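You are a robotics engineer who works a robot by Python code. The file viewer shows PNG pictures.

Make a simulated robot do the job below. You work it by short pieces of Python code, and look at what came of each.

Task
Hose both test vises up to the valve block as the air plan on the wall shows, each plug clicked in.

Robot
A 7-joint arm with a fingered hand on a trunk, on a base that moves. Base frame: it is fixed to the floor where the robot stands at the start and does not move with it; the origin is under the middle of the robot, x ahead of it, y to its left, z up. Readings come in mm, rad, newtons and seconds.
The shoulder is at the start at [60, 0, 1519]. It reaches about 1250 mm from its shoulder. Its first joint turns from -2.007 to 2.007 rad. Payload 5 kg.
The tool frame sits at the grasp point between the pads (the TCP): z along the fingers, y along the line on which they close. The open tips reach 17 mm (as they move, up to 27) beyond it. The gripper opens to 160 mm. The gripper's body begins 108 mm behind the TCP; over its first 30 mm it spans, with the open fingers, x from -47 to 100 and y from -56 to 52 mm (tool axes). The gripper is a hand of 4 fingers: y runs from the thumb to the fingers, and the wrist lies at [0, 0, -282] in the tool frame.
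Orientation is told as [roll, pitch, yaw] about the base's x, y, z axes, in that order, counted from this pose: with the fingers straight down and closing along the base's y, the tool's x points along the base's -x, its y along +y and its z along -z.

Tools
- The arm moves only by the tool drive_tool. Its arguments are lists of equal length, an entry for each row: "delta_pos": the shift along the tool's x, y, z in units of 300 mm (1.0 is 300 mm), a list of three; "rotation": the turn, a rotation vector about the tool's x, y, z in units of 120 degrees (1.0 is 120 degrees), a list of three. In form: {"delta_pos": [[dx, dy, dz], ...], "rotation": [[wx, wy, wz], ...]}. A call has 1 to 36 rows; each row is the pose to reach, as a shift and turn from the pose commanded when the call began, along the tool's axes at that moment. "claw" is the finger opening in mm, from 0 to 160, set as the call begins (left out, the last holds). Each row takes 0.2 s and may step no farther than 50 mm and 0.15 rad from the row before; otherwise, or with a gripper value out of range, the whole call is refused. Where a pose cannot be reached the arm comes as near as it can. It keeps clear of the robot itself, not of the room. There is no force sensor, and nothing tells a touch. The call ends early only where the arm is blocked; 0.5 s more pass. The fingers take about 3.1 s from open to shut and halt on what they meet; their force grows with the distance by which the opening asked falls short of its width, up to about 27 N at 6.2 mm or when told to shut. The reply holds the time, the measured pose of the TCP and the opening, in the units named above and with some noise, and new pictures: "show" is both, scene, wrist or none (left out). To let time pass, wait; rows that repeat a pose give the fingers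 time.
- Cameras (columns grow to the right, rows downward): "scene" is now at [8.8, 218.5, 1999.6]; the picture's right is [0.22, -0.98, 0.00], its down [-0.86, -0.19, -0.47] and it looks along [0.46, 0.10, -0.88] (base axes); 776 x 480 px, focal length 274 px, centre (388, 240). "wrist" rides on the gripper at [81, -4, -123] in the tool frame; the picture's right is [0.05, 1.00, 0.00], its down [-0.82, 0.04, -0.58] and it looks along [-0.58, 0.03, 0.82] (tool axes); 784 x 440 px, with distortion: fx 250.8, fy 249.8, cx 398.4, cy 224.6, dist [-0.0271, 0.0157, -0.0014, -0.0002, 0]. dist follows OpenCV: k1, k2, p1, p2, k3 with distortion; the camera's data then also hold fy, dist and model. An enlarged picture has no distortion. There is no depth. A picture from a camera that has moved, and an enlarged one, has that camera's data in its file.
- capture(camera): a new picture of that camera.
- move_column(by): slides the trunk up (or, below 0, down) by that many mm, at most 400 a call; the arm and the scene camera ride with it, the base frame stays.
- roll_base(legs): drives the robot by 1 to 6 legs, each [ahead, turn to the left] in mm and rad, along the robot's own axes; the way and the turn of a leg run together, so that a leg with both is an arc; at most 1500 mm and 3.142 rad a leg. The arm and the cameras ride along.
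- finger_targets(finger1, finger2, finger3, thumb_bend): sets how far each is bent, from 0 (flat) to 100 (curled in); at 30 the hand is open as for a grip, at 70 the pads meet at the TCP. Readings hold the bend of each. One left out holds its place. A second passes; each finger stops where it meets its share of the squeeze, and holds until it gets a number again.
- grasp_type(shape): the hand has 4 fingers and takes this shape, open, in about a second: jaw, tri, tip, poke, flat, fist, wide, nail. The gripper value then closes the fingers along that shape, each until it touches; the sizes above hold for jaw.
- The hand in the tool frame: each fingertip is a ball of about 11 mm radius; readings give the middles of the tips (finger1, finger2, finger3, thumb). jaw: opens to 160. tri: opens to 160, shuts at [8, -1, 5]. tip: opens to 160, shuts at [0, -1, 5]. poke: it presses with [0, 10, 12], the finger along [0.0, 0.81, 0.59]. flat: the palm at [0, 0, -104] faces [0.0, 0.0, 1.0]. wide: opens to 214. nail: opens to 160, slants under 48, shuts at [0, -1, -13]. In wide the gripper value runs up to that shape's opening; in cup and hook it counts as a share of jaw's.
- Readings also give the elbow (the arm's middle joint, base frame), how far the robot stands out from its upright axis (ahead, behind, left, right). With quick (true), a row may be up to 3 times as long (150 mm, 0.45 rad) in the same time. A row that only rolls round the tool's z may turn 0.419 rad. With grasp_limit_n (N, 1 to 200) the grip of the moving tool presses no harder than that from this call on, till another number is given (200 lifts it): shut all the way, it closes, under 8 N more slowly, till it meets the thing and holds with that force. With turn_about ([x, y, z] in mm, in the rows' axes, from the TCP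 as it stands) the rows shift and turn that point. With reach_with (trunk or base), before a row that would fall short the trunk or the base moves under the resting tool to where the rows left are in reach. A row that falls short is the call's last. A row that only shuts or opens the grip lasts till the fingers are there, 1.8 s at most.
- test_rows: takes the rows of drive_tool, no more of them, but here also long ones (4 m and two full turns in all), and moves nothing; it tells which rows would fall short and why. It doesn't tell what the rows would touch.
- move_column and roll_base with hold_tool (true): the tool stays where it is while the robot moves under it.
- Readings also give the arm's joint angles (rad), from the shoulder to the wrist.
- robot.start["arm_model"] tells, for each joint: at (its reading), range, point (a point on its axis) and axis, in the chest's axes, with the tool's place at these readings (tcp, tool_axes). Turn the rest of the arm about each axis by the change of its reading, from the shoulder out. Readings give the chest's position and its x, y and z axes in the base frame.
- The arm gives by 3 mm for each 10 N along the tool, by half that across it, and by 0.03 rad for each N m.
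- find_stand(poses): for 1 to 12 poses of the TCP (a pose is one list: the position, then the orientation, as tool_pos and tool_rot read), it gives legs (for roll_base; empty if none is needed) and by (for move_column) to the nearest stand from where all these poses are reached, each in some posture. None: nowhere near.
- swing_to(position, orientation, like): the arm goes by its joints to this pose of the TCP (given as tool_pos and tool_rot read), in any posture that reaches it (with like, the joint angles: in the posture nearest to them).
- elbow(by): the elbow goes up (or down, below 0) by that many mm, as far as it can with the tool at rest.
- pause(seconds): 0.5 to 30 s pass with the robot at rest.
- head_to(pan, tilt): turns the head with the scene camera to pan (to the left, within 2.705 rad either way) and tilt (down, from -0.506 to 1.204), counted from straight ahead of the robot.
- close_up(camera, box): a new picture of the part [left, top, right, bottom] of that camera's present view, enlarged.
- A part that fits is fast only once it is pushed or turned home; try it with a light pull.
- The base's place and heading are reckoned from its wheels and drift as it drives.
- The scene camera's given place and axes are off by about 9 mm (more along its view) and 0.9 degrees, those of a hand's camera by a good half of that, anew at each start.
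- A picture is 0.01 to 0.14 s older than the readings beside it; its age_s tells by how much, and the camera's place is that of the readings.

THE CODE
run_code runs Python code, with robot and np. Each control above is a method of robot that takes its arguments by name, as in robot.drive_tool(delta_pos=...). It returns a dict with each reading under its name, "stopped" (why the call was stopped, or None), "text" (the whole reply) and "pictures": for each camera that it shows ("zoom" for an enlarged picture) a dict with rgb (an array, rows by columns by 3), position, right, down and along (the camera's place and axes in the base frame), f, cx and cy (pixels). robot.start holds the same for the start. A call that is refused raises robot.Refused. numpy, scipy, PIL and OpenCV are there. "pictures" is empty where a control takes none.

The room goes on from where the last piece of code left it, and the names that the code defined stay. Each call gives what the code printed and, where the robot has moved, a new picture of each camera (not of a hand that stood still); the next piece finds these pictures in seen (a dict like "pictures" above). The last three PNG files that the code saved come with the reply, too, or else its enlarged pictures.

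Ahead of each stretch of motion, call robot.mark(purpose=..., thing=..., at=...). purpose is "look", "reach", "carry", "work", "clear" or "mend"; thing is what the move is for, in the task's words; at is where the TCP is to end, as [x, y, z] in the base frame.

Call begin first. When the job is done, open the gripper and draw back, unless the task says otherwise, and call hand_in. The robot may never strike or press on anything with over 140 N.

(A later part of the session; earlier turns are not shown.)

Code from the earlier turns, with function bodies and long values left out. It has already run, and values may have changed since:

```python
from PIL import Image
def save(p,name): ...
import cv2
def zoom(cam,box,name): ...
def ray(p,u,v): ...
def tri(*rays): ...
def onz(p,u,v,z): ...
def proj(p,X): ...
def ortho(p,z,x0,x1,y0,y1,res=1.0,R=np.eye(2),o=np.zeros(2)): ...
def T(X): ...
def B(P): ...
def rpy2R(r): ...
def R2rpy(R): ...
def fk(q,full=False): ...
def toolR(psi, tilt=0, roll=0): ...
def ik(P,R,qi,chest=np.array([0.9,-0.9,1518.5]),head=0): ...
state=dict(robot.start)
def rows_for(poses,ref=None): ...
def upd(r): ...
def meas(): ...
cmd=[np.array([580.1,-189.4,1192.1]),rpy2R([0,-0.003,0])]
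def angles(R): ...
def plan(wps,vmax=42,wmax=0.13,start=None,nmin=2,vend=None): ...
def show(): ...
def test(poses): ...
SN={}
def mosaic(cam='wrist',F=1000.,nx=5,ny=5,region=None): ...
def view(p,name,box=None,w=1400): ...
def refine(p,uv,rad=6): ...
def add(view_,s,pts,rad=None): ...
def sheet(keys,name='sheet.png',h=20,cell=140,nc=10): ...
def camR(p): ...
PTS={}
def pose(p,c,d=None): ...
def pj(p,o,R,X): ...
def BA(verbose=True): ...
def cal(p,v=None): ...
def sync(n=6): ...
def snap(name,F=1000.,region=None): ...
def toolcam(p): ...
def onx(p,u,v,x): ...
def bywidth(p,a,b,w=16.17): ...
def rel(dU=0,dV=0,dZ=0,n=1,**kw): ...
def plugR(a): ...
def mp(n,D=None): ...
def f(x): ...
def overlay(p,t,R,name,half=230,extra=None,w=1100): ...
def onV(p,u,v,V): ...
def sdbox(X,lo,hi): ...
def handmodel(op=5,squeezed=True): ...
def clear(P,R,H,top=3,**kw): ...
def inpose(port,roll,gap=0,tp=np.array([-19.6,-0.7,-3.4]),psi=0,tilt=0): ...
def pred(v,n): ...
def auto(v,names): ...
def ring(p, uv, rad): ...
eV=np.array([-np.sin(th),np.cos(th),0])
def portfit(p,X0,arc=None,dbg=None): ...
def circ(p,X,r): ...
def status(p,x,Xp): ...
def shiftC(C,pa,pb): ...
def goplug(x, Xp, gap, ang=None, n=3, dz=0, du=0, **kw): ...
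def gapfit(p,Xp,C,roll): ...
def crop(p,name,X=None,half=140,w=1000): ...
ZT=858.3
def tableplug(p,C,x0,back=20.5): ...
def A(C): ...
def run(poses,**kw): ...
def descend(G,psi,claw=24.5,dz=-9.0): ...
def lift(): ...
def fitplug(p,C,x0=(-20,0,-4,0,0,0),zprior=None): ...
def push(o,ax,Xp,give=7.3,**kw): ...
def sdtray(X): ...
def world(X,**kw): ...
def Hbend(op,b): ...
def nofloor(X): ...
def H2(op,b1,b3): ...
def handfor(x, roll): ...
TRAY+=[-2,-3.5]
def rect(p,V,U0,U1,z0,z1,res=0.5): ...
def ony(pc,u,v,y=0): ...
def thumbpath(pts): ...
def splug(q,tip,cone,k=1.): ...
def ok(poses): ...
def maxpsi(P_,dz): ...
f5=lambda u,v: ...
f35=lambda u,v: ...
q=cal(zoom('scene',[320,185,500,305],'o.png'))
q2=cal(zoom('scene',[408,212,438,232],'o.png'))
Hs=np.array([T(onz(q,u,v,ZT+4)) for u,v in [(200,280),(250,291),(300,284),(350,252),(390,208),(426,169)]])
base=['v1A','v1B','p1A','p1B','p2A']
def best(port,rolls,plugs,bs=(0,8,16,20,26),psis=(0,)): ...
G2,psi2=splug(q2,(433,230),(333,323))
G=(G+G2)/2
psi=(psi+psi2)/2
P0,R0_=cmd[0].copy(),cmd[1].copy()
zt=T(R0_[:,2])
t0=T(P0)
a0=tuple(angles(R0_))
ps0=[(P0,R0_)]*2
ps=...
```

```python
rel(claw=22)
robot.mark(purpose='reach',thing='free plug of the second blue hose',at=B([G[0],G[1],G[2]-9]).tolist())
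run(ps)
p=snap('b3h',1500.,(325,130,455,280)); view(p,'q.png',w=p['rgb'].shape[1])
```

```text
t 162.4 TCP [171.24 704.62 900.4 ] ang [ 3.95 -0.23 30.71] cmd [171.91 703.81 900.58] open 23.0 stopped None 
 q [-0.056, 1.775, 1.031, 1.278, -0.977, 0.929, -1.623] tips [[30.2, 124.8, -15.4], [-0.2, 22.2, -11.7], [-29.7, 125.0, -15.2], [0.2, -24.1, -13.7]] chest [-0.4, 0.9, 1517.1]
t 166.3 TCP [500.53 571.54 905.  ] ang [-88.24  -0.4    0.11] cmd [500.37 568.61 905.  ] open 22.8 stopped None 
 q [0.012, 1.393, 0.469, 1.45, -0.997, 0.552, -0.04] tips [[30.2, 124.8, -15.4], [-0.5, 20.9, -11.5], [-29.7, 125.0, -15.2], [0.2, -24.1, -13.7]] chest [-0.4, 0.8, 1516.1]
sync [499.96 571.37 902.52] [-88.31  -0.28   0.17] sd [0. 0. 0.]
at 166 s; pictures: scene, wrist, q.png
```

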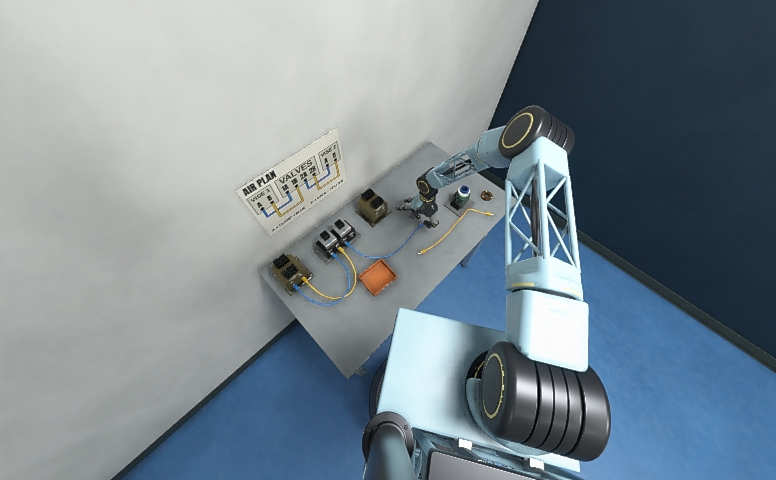

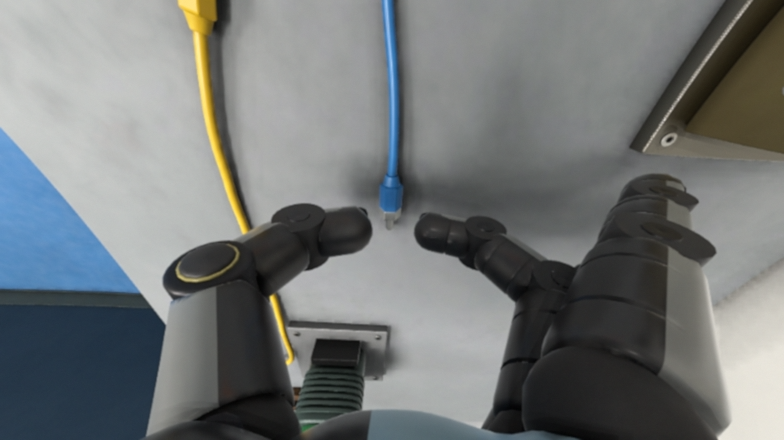

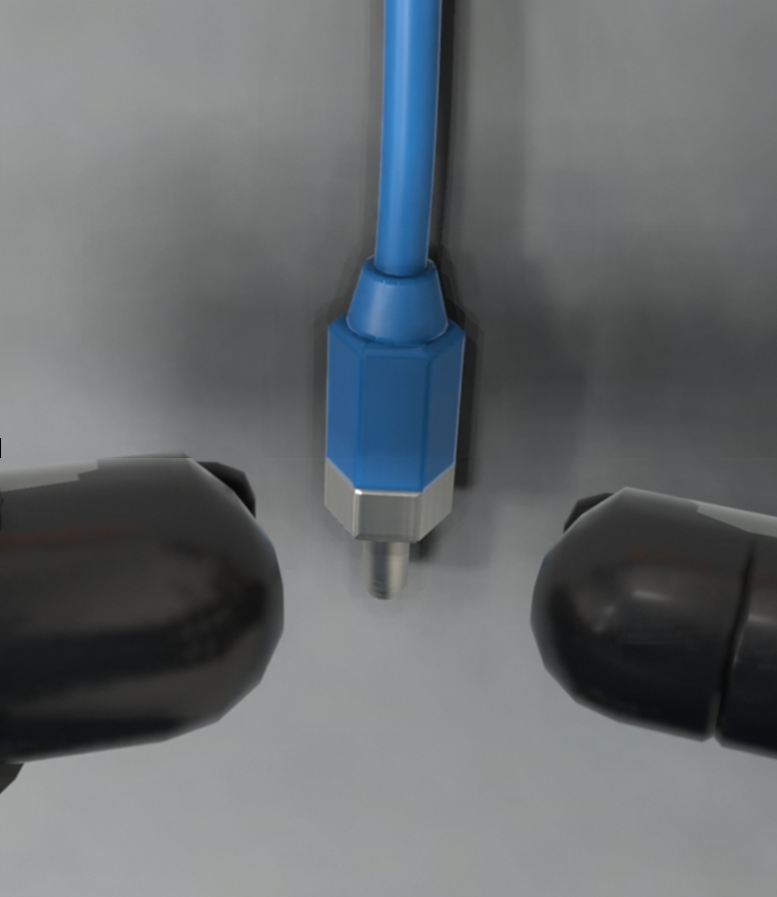

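```python
C={'rL':(328,327),'rTL':(360,349),'rTR':(431,352),'rR':(465,333),'nL':(325,458),'nTL':(355,488),'nTR':(422,491),'nR':(456,465),'fL':(324,503),'fTL':(354,539),'fTR':(418,541),'fR':(452,510),'tip':(385,578)}
x=fitplug(p,A(C),x0=(-20,0,38,0,0,0)); G,psi,x=tableplug(p,A(C),x,back=21.3)
overlay(p,x[:3],plugR(x[3:]),'q.png');
```

```text
plug [-21.64  -2.49  36.49   0.36   1.7   -0.07] sd [0.56 0.08 0.85 0.23 0.59 0.64] rms 1.52
grasp [500.15 569.13 865.48] psi -88.7 roll -0.1 pitch 1.3
at 166 s; pictures: q.png
```

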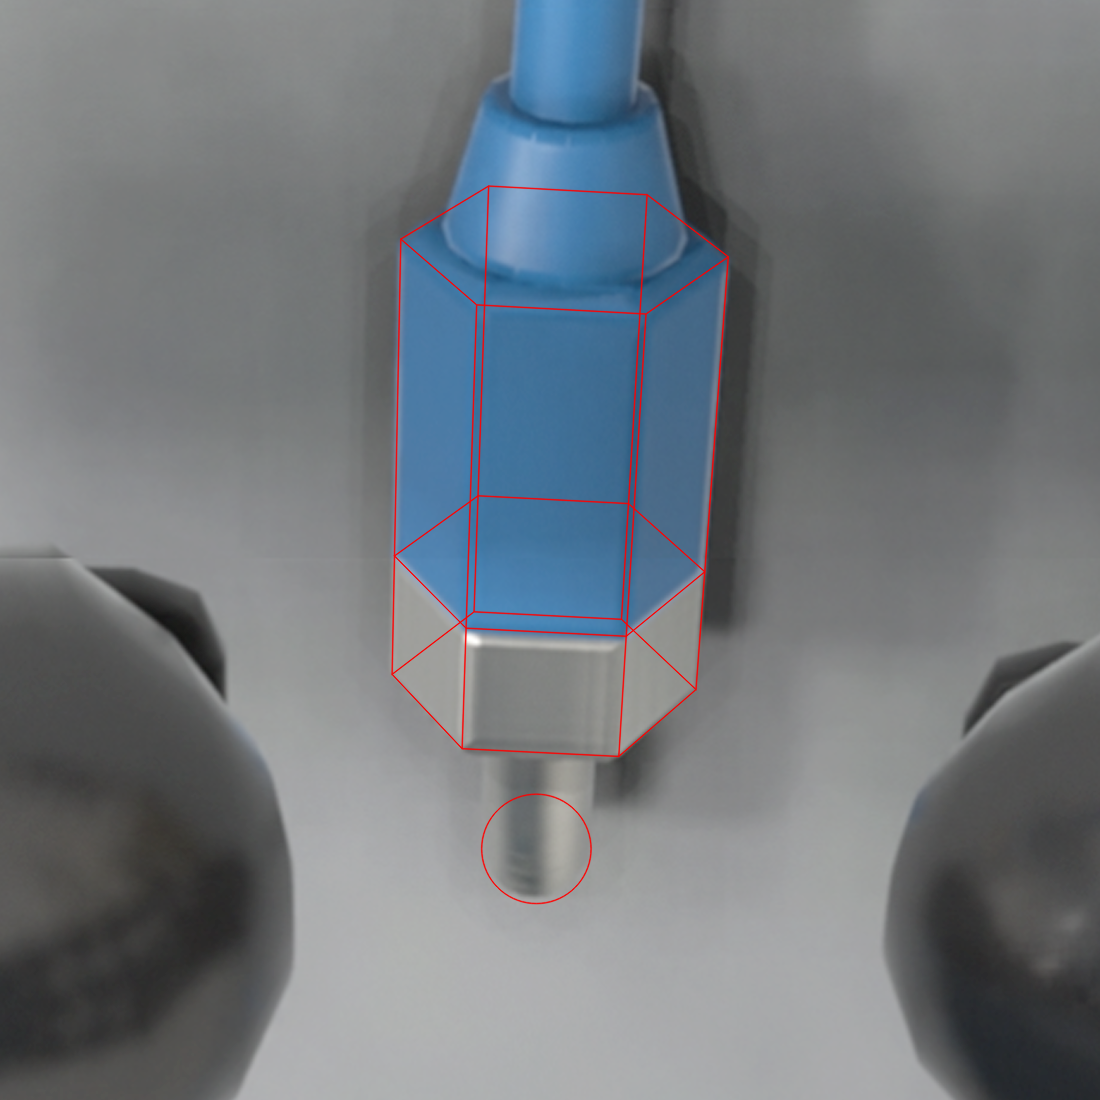

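```python
def descend2(G,psi,dz=-9.0,**kw):
    g=G+T(toolR(psi)@np.array([0,1.0,0])); z=G[2]+dz
    run(plan([([g[0],g[1],z+20],(psi,0,0)),([g[0],g[1],z],(psi,0,0))],vmax=12),**kw)
descend2(G,psi)
robot.mark(purpose='carry',thing='second blue hose plug to vise 2 port A',at=inpose('v2A',18)[0].tolist())
P,R=cmd[0].copy(),cmd[1].copy()
run([(P+[0,0,z],R) for z in (-0.3,-0.1,0.2,0.4,3,10,18,26,36,46)],claw=0,grasp_limit_n=200)
p=snap('b3g',1500.,(325,170,455,310)); view(p,'q.png',w=p['rgb'].shape[1])
def big(p,box,k,name='o.png'):
    im=p['rgb'][box[1]:box[3],box[0]:box[2]]; im=cv2.resize(im,None,fx=k,fy=k,interpolation=cv2.INTER_CUBIC); im=(255*(im/255.)**0.7).astype(np.uint8)
    Image.fromarray(im).save(name); return lambda u,v:np.array([box[0]+(u+.5)/k-.5,box[1]+(v+.5)/k-.5])
fb=big(p,(280,280,520,640),3.5)
```

```text
t 167.9 TCP [501.27 569.99 858.5 ] ang [-88.76  -0.    -0.46] cmd [500.12 570.13 856.48] open 23.0 stopped None 
 q [-0.016, 1.471, 0.44, 1.375, -0.997, 0.534, -0.042] tips [[30.2, 124.8, -15.4], [-0.5, 20.9, -11.5], [-29.7, 125.0, -15.2], [0.2, -24.1, -13.7]] chest [-0.6, 0.7, 1516.1]
t 170.9 TCP [502.83 568.25 904.6 ] ang [-88.82  -0.    -0.11] cmd [500.12 570.13 902.48] open 5.4 stopped None 
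 q [0.005, 1.395, 0.459, 1.45, -0.998, 0.548, -0.026] tips [[29.1, 110.8, -3.1], [0.4, 12.6, -11.9], [-30.0, 111.1, -3.0], [-0.2, -16.9, -14.3]] chest [0.1, 0.9, 1520.1]
sync [501.2  569.94 902.31] [-88.69  -0.05  -0.18] sd [0. 0. 0.]
at 171 s; pictures: scene, wrist, q.png, o.png
```

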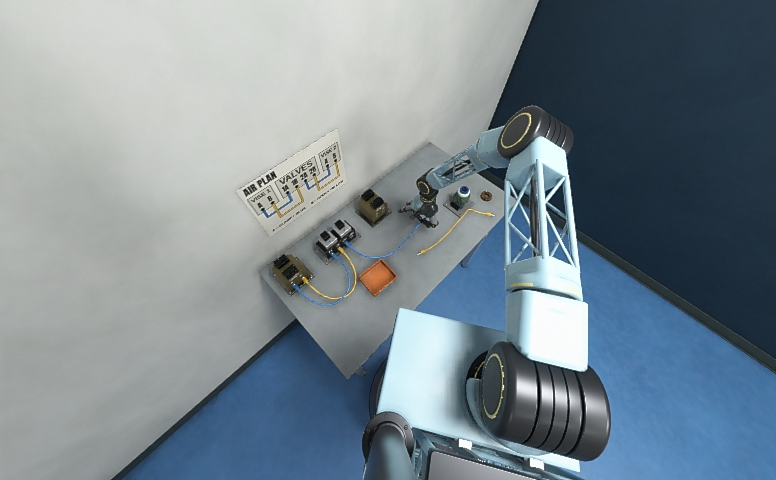

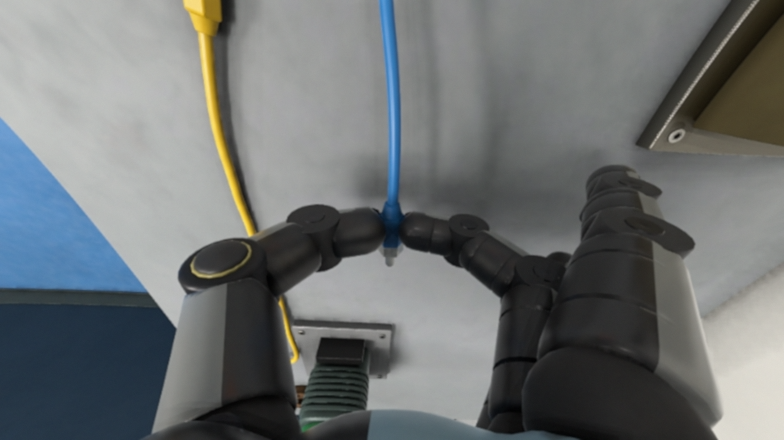

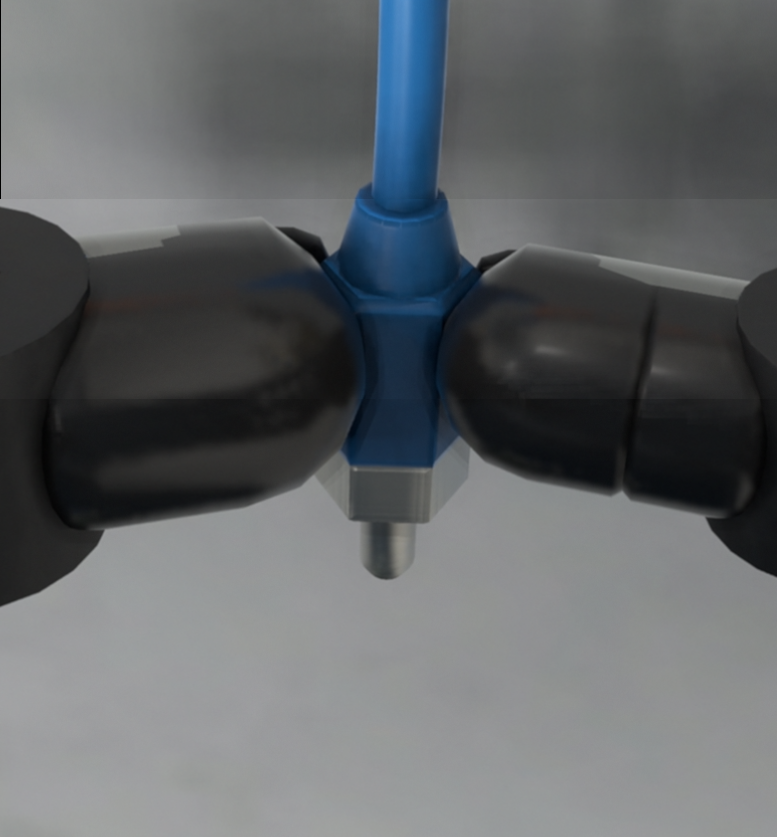

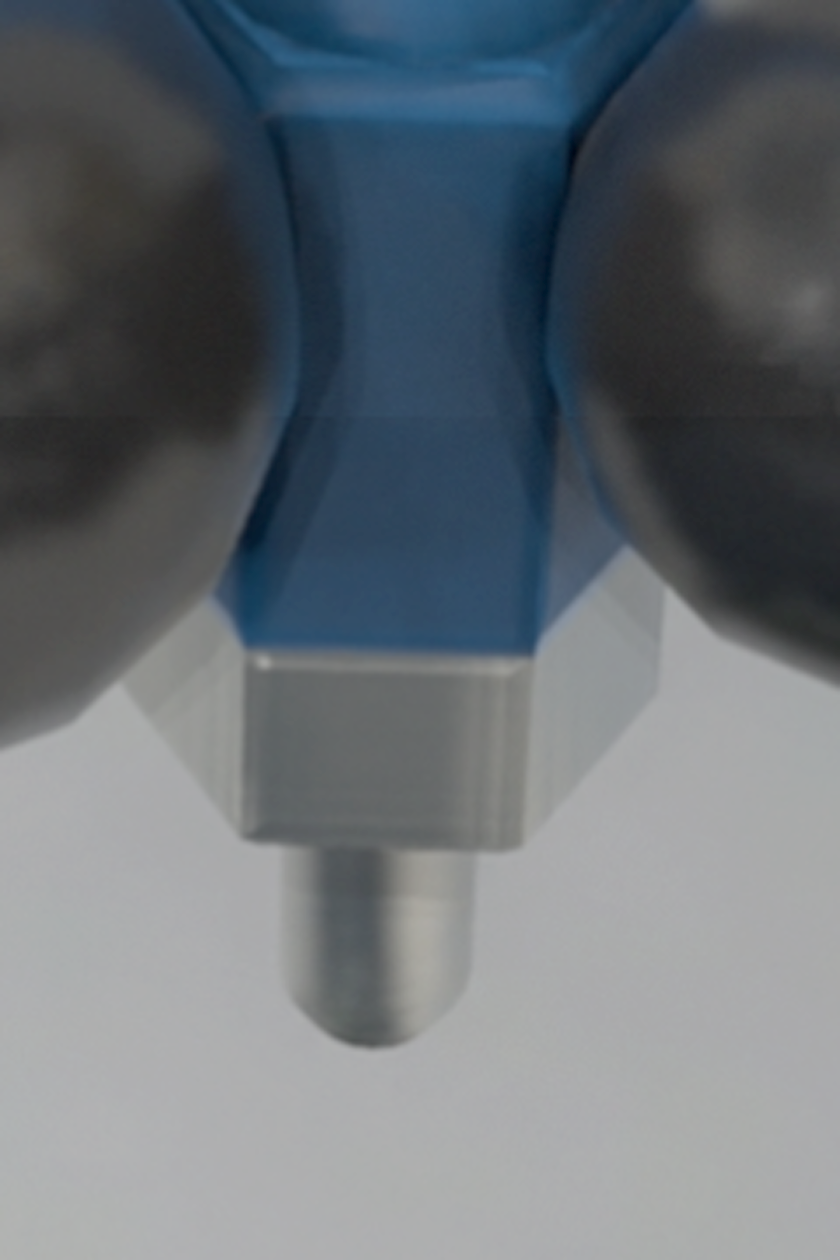

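```python
C={'nTL':fb(245,648),'nTR':fb(535,656),'fTL':fb(240,842),'fTR':fb(521,851),'fR':fb(660,690),'tip':fb(376,953),'rTL':fb(268,108),'rTR':fb(578,118)}
x=fitplug(p,A(C),x0=(-20,0,-4,0,0,0),zprior=(-4.6,0.4))
print(state['bend'])
pl=['v1A','v1B','p1A','p1B','p2A']
for roll in (15,18,21):
  for ps_ in (0,-2):
    print(roll,ps_,[(b,clear(*inpose('v2A',roll,1,tp=x[:3],psi=ps_),H2(5,b,b),top=2,plugs=pl)) for b in (8,14,26)])
R=handfor(x,18); Pg=PTS['v2A']-eV*30-R@x[:3]; g=T(Pg); print(g,angles(R))
ps=plan([([455,580,915],(-65,0,3)),([392,635,915],(-22,0,13)),(g,tuple(angles(R)))],vmax=36,wmax=0.12)
for P,Rr in ps: print(T(P).round(0),angles(Rr).round(0),clear(P,Rr,H2(5,14,14),top=2,plugs=pl))
print(ok(ps+[(Pg+eV*38,R)]))
```

```text
plug [-20.2   -1.19  -5.     0.28   0.9    0.82] sd [0.28 0.05 0.3  0.14 0.25 0.45] rms 0.87
[13.0, 73.0, 12.0, 59.0]
15 0 [(8, [(3.7, 'thumb', 'v2body'), (8.2, 'f3', 'vb')]), (14, [(3.7, 'thumb', 'v2body'), (8.4, 'thumb', 'v2jaw')]), (26, [(3.7, 'thumb', 'v2body'), (8.4, 'thumb', 'v2jaw')])]
15 -2 [(8, [(6.0, 'thumb', 'v2body'), (8.2, 'f2', 'v2body')]), (14, [(6.0, 'thumb', 'v2body'), (8.2, 'f2', 'v2body')]), (26, [(6.0, 'thumb', 'v2body'), (8.2, 'f2', 'v2body')])]
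18 0 [(8, [(3.6, 'thumb', 'v2body'), (8.5, 'palm', 'v2jaw')]), (14, [(3.6, 'thumb', 'v2body'), (8.5, 'palm', 'v2jaw')]), (26, [(3.6, 'thumb', 'v2body'), (8.5, 'palm', 'v2jaw')])]
18 -2 [(8, [(6.0, 'thumb', 'v2body'), (8.0, 'f2', 'v2body')]), (14, [(6.0, 'thumb', 'v2body'), (8.0, 'f2', 'v2body')]), (26, [(6.0, 'thumb', 'v2body'), (8.0, 'f2', 'v2body')])]
21 0 [(8, [(3.6, 'thumb', 'v2body'), (7.5, 'palm', 'v2jaw')]), (14, [(3.6, 'thumb', 'v2body'), (7.5, 'palm', 'v2jaw')]), (26, [(3.6, 'thumb', 'v2body'), (6.1, 'f3', 'v2jaw')])]
21 -2 [(8, [(6.1, 'thumb', 'v2body'), (7.5, 'palm', 'v2jaw')]), (14, [(6.1, 'thumb', 'v2body'), (7.5, 'palm', 'v2jaw')]), (26, [(5.8, 'f3', 'v2jaw'), (6.1, 'thumb', 'v2body')])]
[368.68 690.21 900.5 ] [ 0.54 -0.77 18.01]
[496. 570. 904.] [-86.  -0.   0.] [(39.0, 'f3', 'table'), (39.1, 'f1', 'table')]
[485. 572. 908.] [-81.  -0.   1.] [(43.9, 'f3', 'table'), (44.0, 'f1', 'table')]
[473. 575. 912.] [-75.  -0.   2.] [(48.5, 'f3', 'v2body'), (49.7, 'f1', 'table')]
[461. 578. 915.] [-68.  -0.   2.] [(38.7, 'f3', 'v2body'), (51.5, 'f3', 'v2plate')]
[450. 582. 915.] [-62.  -0.   4.] [(36.7, 'f3', 'v2body'), (44.8, 'f3', 'v2jaw')]
[440. 587. 915.] [-56.  -0.   5.] [(35.0, 'f3', 'v2body'), (42.1, 'f3', 'v2jaw')]
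[430. 594. 915.] [-49.   0.   6.] [(33.3, 'f3', 'v2body'), (39.4, 'f3', 'v2jaw')]
[420. 602. 915.] [-43.  -0.   8.] [(31.6, 'f3', 'v2body'), (37.0, 'f3', 'v2jaw')]
[411. 611. 915.] [-37.  -0.   9.] [(30.1, 'f3', 'v2body'), (39.2, 'f3', 'v2jaw')]
[403. 620. 915.] [-31.  -0.  11.] [(32.8, 'f3', 'v2body'), (44.2, 'f3', 'v2jaw')]
[395. 631. 915.] [-25.  -0.  12.] [(37.0, 'f3', 'v2body'), (46.7, 'f3', 'v2jaw')]
[388. 642. 914.] [-18.  -0.  14.] [(39.8, 'f3', 'v2body'), (45.5, 'f3', 'v2jaw')]
[381. 656. 911.] [-12.  -0.  15.] [(38.6, 'f3', 'v2body'), (40.4, 'f3', 'v2jaw')]
[374. 673. 906.] [-6. -0. 17.] [(31.2, 'f3', 'v2jaw'), (33.3, 'f3', 'v2body')]
[371. 684. 902.] [-2. -1. 18.] [(23.8, 'f3', 'v2jaw'), (24.7, 'palm', 'v2jaw')]
[369. 690. 901.] [ 1. -1. 18.] [(17.2, 'palm', 'v2jaw'), (20.2, 'f3', 'v2jaw')]
17 every row is in reach
True
at 171 s; pictures: scene, wrist
```

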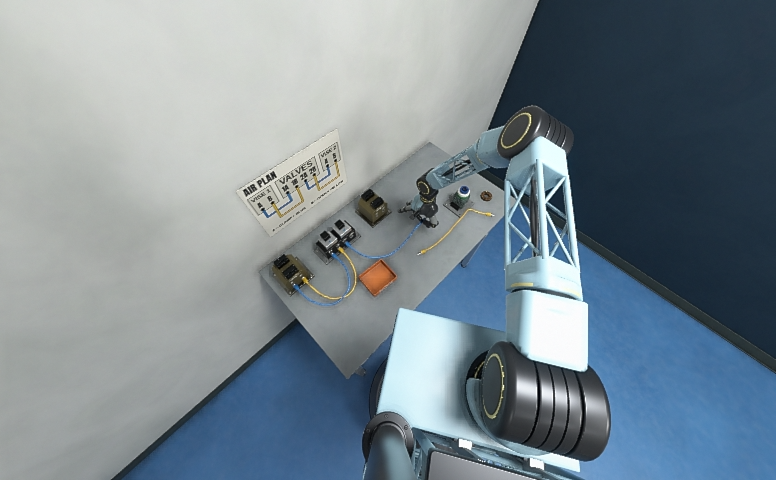

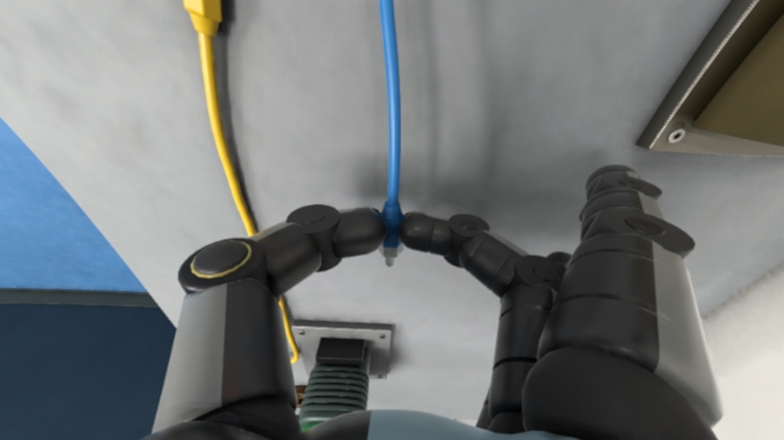

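```python
R=toolR(0,-0.6,17); Pg=PTS['v2A']-eV*30-R@x[:3]; g=T(Pg)
ps=plan([([455,580,915],(-65,0,3)),([392,635,915],(-22,0,13)),(g,tuple(angles(R)))],vmax=36,wmax=0.12)
if ok(ps): run(ps)
p=snap('b3a',1500.,(325,170,455,310)); view(p,'q.png',w=p['rgb'].shape[1])
Xp=portfit(p,PTS['v2A'])
overlay(p,x[:3],plugR(x[3:]),'o.png'); print(state['bend'])
```

```text
15 every row is in reach
t 174.6 TCP [367.91 690.   902.2 ] ang [-0.47 -0.57 16.79] cmd [368.57 690.25 900.4 ] open 3.8 stopped None 
 q [0.028, 1.679, 0.937, 1.189, -1.059, 0.941, -1.641] tips [[30.1, 95.5, 4.2], [0.5, 11.1, -12.0], [-29.9, 105.0, -0.5], [-0.2, -16.9, -14.3]] chest [-0.2, 0.7, 1517.5]
sync [366.92 689.35 900.96] [-0.42 -0.38 16.78] sd [0. 0. 0.]
port [371.64 740.6  903.78] inliers 90 rms 0.025
[26.0, 74.0, 17.0, 59.0]
at 175 s; pictures: scene, wrist, q.png, o.png
```

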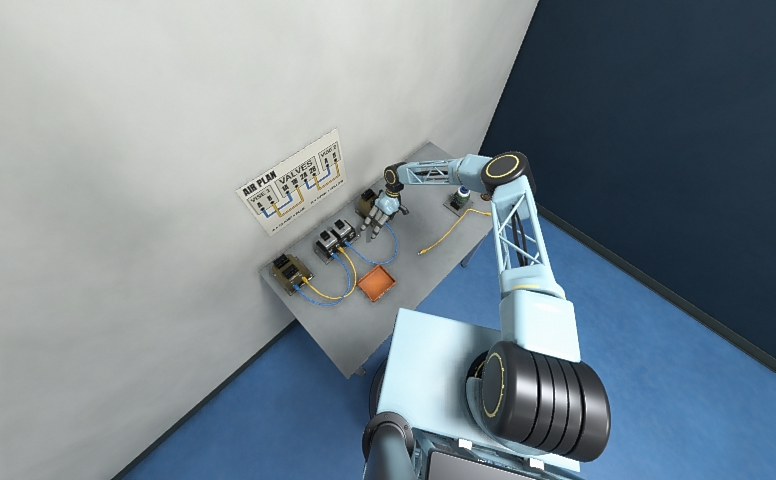

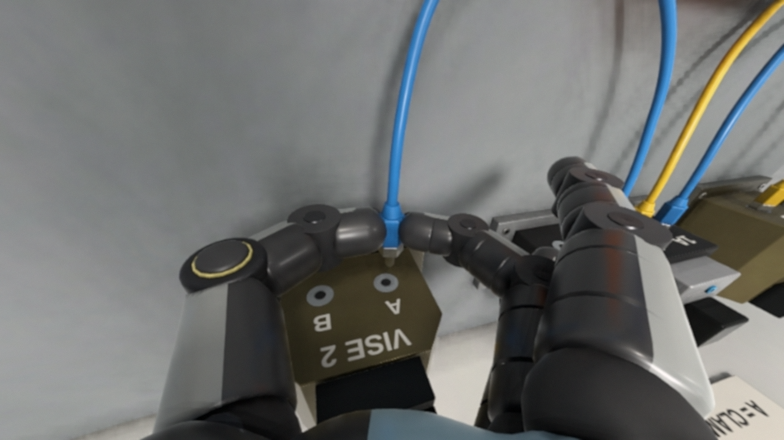

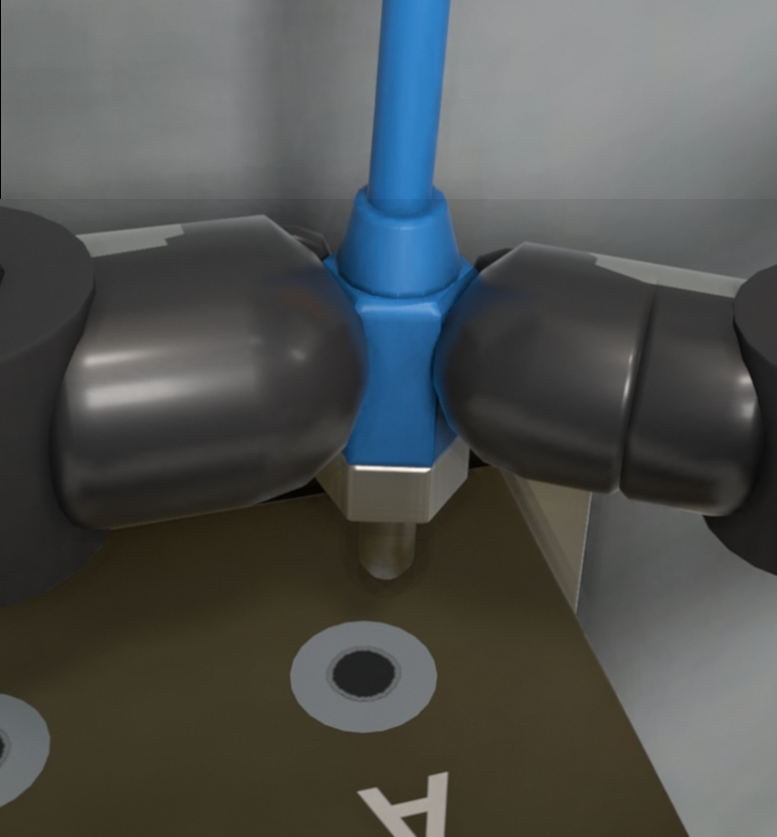

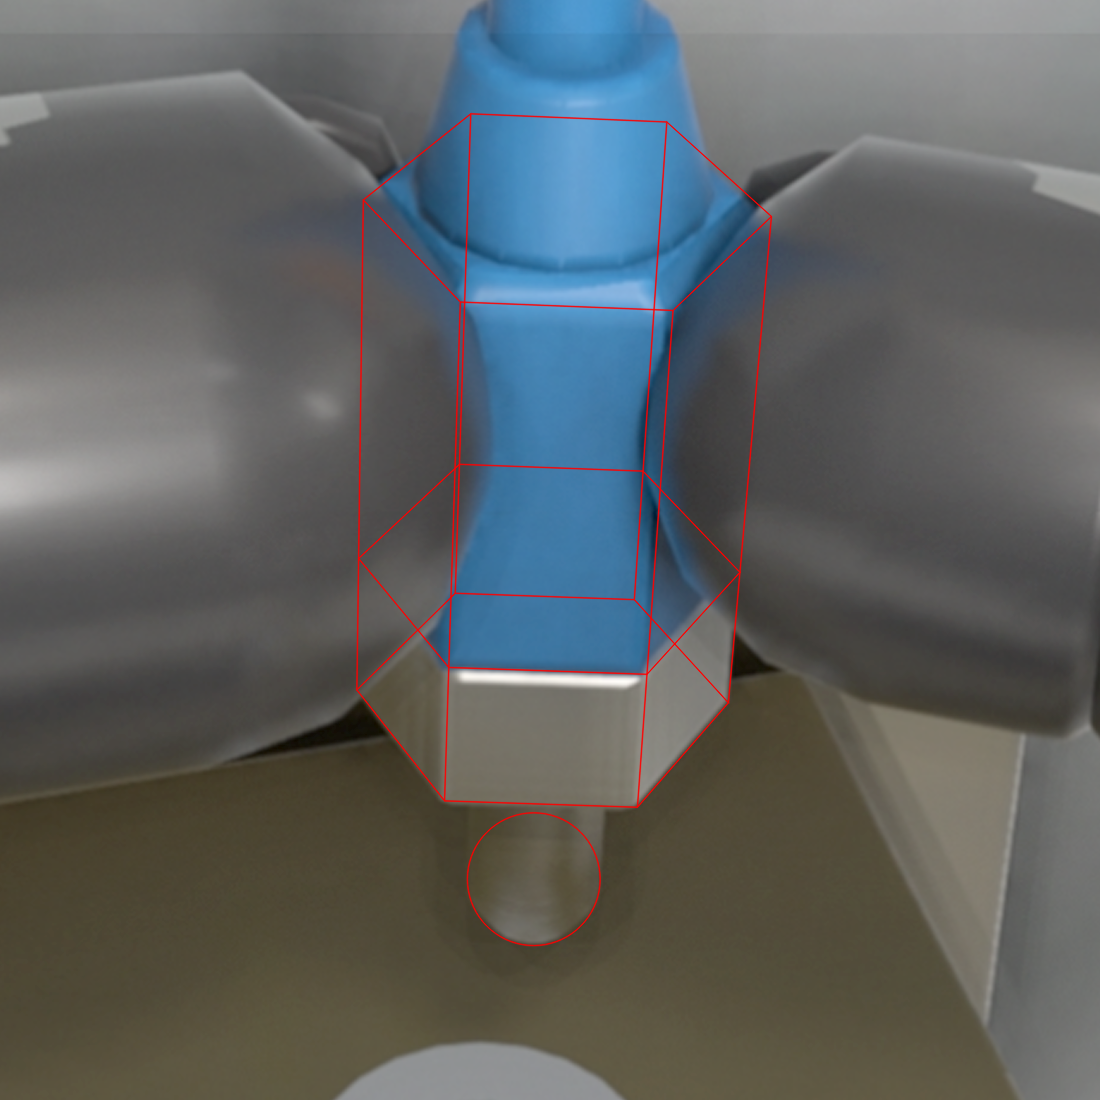

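```python
q=cal(zoom('scene',[330,225,450,305],'o.png'))
s0=SN['s0']; print(s0['rgb'].shape, s0['position'], s0['f'], s0['cx'], s0['cy'])
for k in ('s0','s2','s5'):
    s=SN[k]; print(k,s['rgb'].shape,s['position'],s['f'],s['cx'],s['cy'],s['along'])
print(robot.start['pictures']['scene']['position'],robot.start['pictures']['scene']['along'])
```

```text
(1304, 1432, 3) [   8.8  218.5 1999.6] 1400.0 706.140350877193 562.8654970760234
s0 (1304, 1432, 3) [   8.8  218.5 1999.6] 1400.0 706.140350877193 562.8654970760234 [ 0.46  0.1  -0.88]
s2 (511, 562, 3) [   9.   218.9 1999.8] 1400.0 296.7836257309941 51.16959064327485 [ 0.46  0.1  -0.88]
s5 (716, 844, 3) [   8.8  218.8 2003.1] 1400.0 271.19883040935673 409.3567251461988 [ 0.46  0.1  -0.88]
[   8.8  218.5 1999.6] [ 0.46  0.1  -0.88]
at 175 s; pictures: o.png
```

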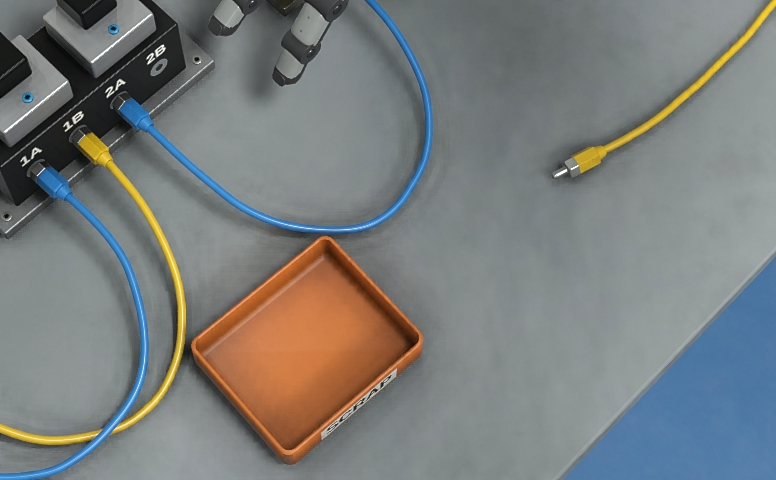

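```python
print('TRAY',TRAY)
ZR=ZT+30
now=np.array([T(onz(q,u,v,ZR))[:2] for u,v in [(190,346),(326,234),(426,339),(289,454)]]); print(now.round(1),now.mean(0))
s0=cal(SN['s0']); 
uv=proj(s0,np.array([B([a,b,ZR]) for a,b in now])); print(uv.round(0))
c0=uv.mean(0).astype(int); box=(c0[0]-200,c0[1]-180,c0[0]+200,c0[1]+140); fb=big(SN['s0'],box,2.5,'q.png'); print(box)
```

```text
TRAY [[100.  472.5]
 [228.  464.5]
 [234.5 573. ]
 [106.  580.5]]
[[ 84.6 563.7]
 [212.1 557.7]
 [206.1 450.2]
 [ 80.8 458.6]] [145.93 507.59]
[[548. 782.]
 [663. 687.]
 [748. 776.]
 [632. 874.]]
(np.int64(447), np.int64(599), np.int64(847), np.int64(919))
at 175 s; pictures: q.png
```

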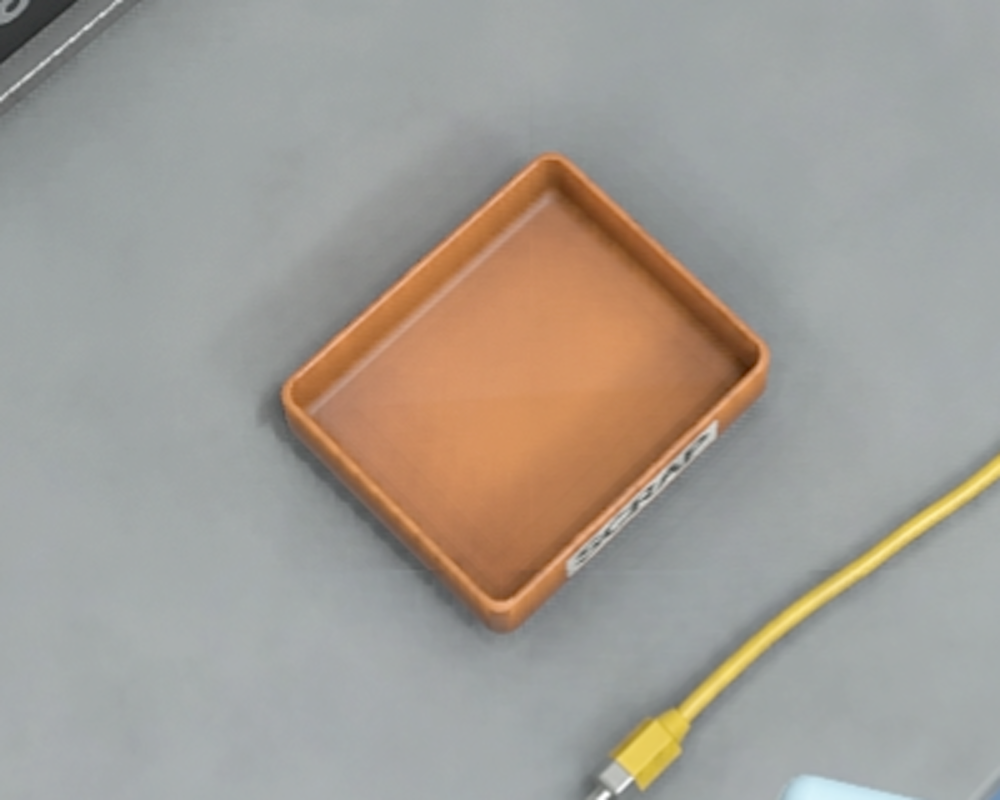

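```python
st=np.array([T(onz(s0,*fb(u,v),ZR))[:2] for u,v in [(280,396),(552,150),(772,354),(503,615)]]); print(st.round(1),st.mean(0))
TRAY0=st.copy()
def trayshift(now):
    d=now.mean(0)-TRAY0.mean(0); a=TRAY0-TRAY0.mean(0); b=now-now.mean(0)
    ang=np.degrees(np.arctan2((a[:,0]*b[:,1]-a[:,1]*b[:,0]).sum(),(a*b).sum())); print('tray shift',d.round(1),np.linalg.norm(d).round(1),'turn',ang.round(1))
trayshift(now)
Hs=np.array([T(onz(q,u,v,z)) for u,v,z in [(155,133,902),(220,188,888),(280,222,878),(330,231,873),(380,220,873),(420,170,878),(428,110,886),(405,45,895),(372,2,900)]]); print(Hs.round(0))
```

```text
[[105.7 573.3]
 [232.9 573.9]
 [232.9 468. ]
 [106.5 466.8]] [169.51 520.54]
tray shift [-23.6 -12.9] 26.9 turn -3.3
[[175. 701. 902.]
 [182. 640. 888.]
 [198. 592. 878.]
 [220. 562. 873.]
 [253. 543. 873.]
 [302. 549. 878.]
 [339. 577. 886.]
 [364. 626. 895.]
 [371. 669. 900.]]
at 175 s; pictures: none, as the robot has not moved
```

```python
TRAY=np.array([now[3],now[2],now[1],now[0]])
goplug(x,Xp,15.7,(0,-0.6,17))
p=snap('b3b',1500.,(325,170,455,310)); Xp=portfit(p,Xp); o,ax=status(p,x,Xp)
crop(p,'c.png',Xp,half=150,w=800); print(state['bend'])
```

```text
move [ 2.   15.31 -1.44] [(9.4, 'f3', 'vb'), (10.6, 'palm', 'v2jaw')]
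t 175.7 TCP [370.85 705.65 900.5 ] ang [ 0.45 -0.86 17.13] cmd [368.93 704.66 899.51] open 3.8 stopped None 
 q [-0.007, 1.7, 0.953, 1.112, -1.037, 0.981, -1.688] tips [[30.1, 95.5, 4.2], [0.5, 11.1, -12.0], [-29.9, 105.0, -0.5], [-0.2, -16.9, -14.3]] chest [-0.1, 0.8, 1517.5]
sync [368.86 705.86 898.07] [ 0.37 -0.8  17.19] sd [0. 0. 0.]
port [371.12 741.94 902.52] inliers 84 rms 0.028
tip-port [ 0.27 -2.09 -0.31] nut-port [  0.23 -15.81  -0.3 ] yaw -0.16 pitch up -0.02
[26.0, 74.0, 17.0, 59.0]
at 176 s; pictures: scene, wrist, c.png
```

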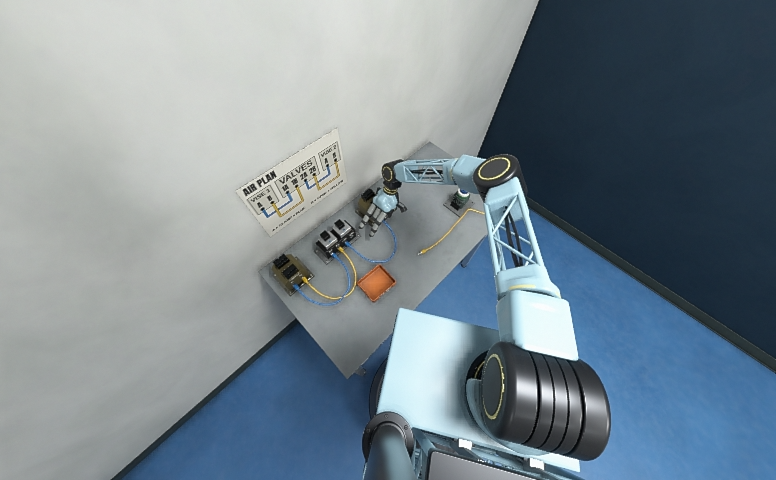

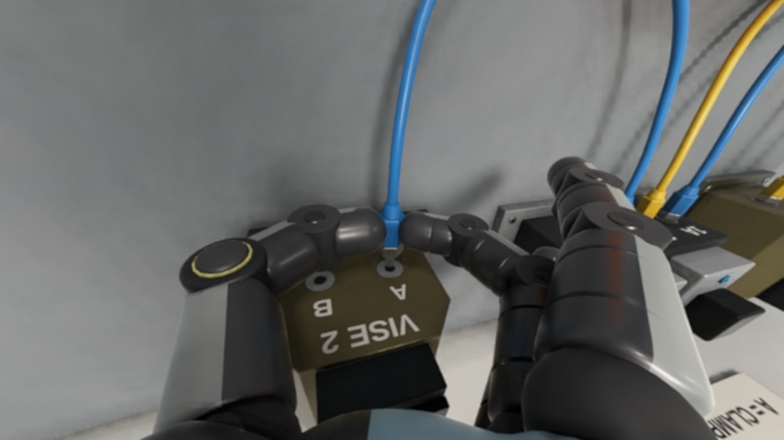

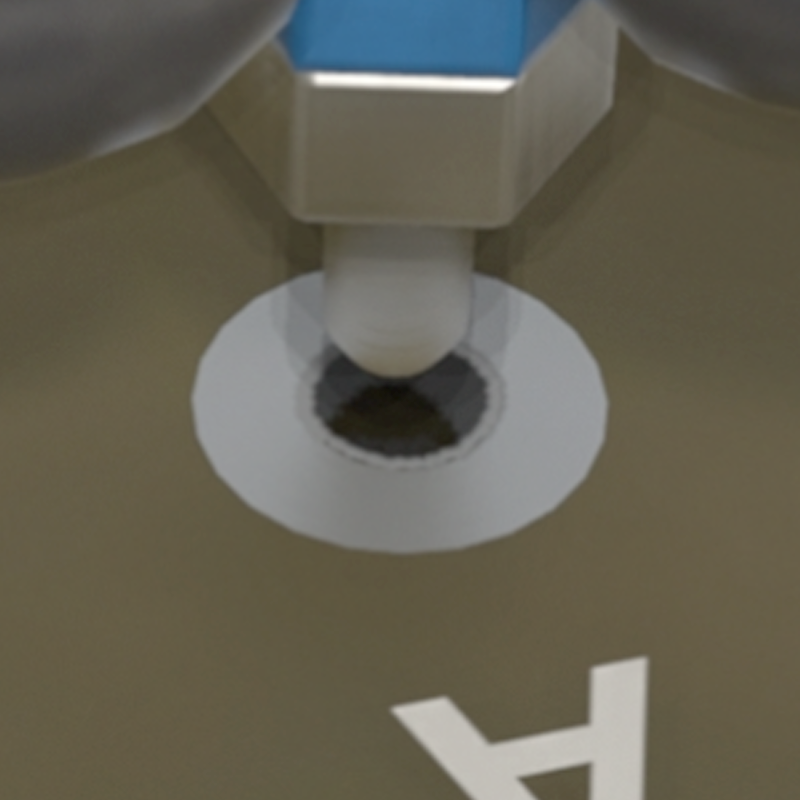

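```python
robot.mark(purpose='work',thing='press the blue plug into vise 2 port A',at=(cmd[0]+eV*15).tolist())
print('port in tool',p['R'].T@(Xp-p['P']))
L=push(o,ax,Xp,give=7.0)
cm=[cmd[0].copy(),cmd[1].copy()]
p=snap('b3c',1500.,(325,170,455,310)); cmd[0],cmd[1]=cm
view(p,'q.png',w=777)
Xp2=portfit(p,Xp); print('port in tool',p['R'].T@(Xp2-p['P']))
crop(p,'c.png',Xp2,half=110,w=700);
```

```text
port in tool [-36.    -0.91  -5.47]
push 22.70838525521625 [ 0.27 -3.81 -0.31]
t 177.7 TCP [370.31 721.   900.5 ] ang [ 0.39 -0.86 17.13] cmd [368.6  728.56 898.38] open 4.0 stopped None 
 q [-0.044, 1.714, 0.962, 1.047, -1.018, 1.002, -1.709] tips [[30.1, 95.5, 4.2], [0.3, 13.0, -12.3], [-30.0, 105.8, 0.5], [0.0, -15.7, -14.2]] chest [-0.3, -0.7, 1516.4]
sync [370.51 722.   900.03] [ 0.33 -0.85 17.1 ] sd [0. 0. 0.]
port [375.82 732.04 914.94] inliers 27 rms 0.074
port in tool [ -9.8   -0.7  -15.97]
at 178 s; pictures: scene, wrist, q.png, c.png
```

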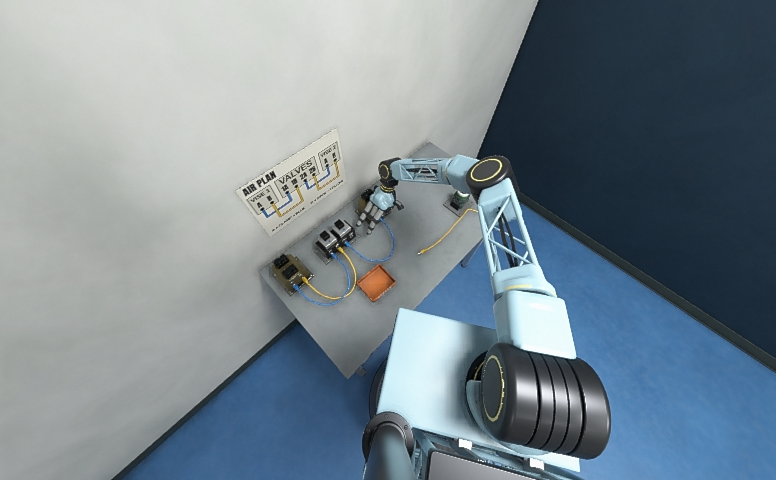

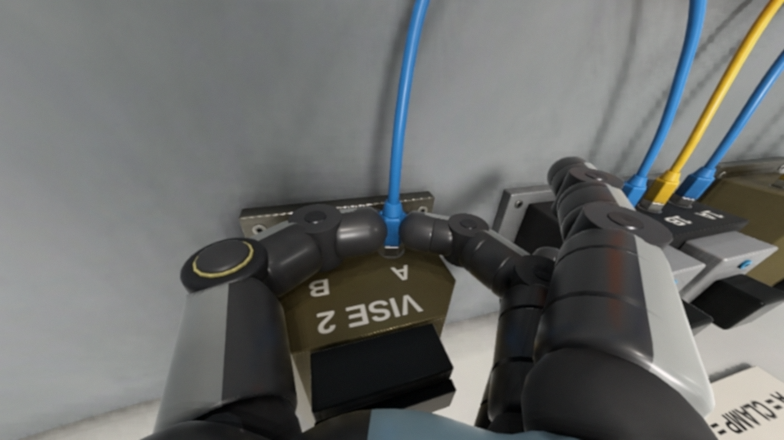

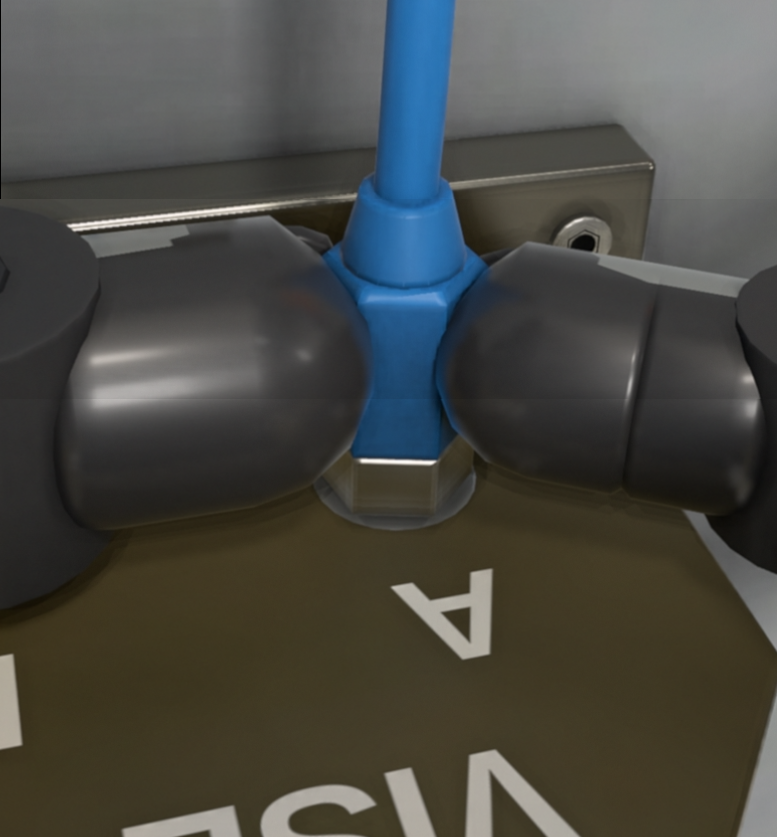

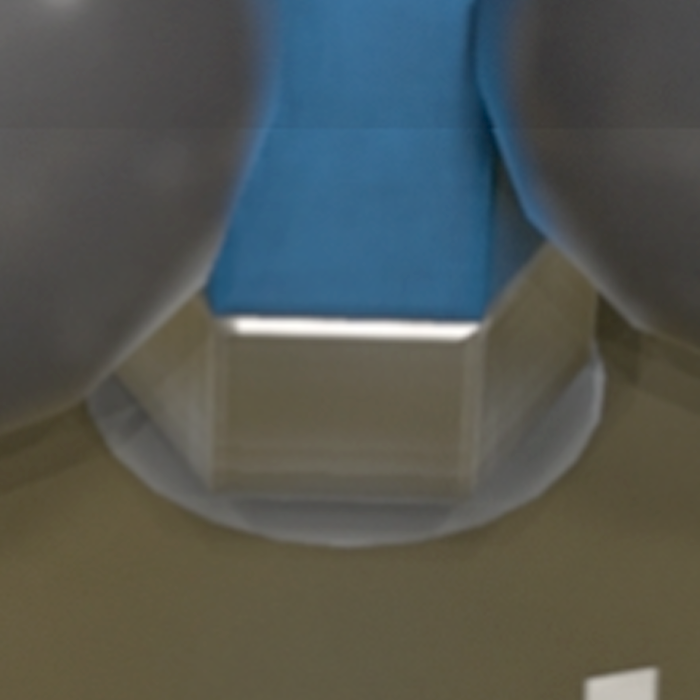

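```python
robot.mark(purpose='work',thing='light pull on the blue plug in vise 2 port A',at=(cmd[0]-eV*11).tolist())
rel(0,-11.0,0,n=3)
cm=[cmd[0].copy(),cmd[1].copy()]
p=snap('b3d',1500.,(325,170,455,310)); cmd[0],cmd[1]=cm
crop(p,'c.png',p['P']+p['R']@np.array([-20.5,-0.7,-4.8]),half=110,w=700);
q=cal(zoom('scene',[330,185,510,305],'o.png'))
```

```text
t 178.6 TCP [370.99 720.49 901.7 ] ang [ 0.34 -0.63 16.9 ] cmd [368.6  717.56 898.38] open 3.6 stopped None 
 q [-0.033, 1.705, 0.956, 1.068, -1.019, 0.99, -1.702] tips [[30.1, 95.5, 4.2], [-0.3, 12.7, -12.3], [-30.0, 105.8, 0.5], [0.0, -15.7, -14.2]] chest [0.2, 0.7, 1516.9]
sync [370.54 720.64 899.42] [ 0.17 -0.51 16.98] sd [0. 0. 0.]
at 179 s; pictures: scene, wrist, c.png, o.png
```

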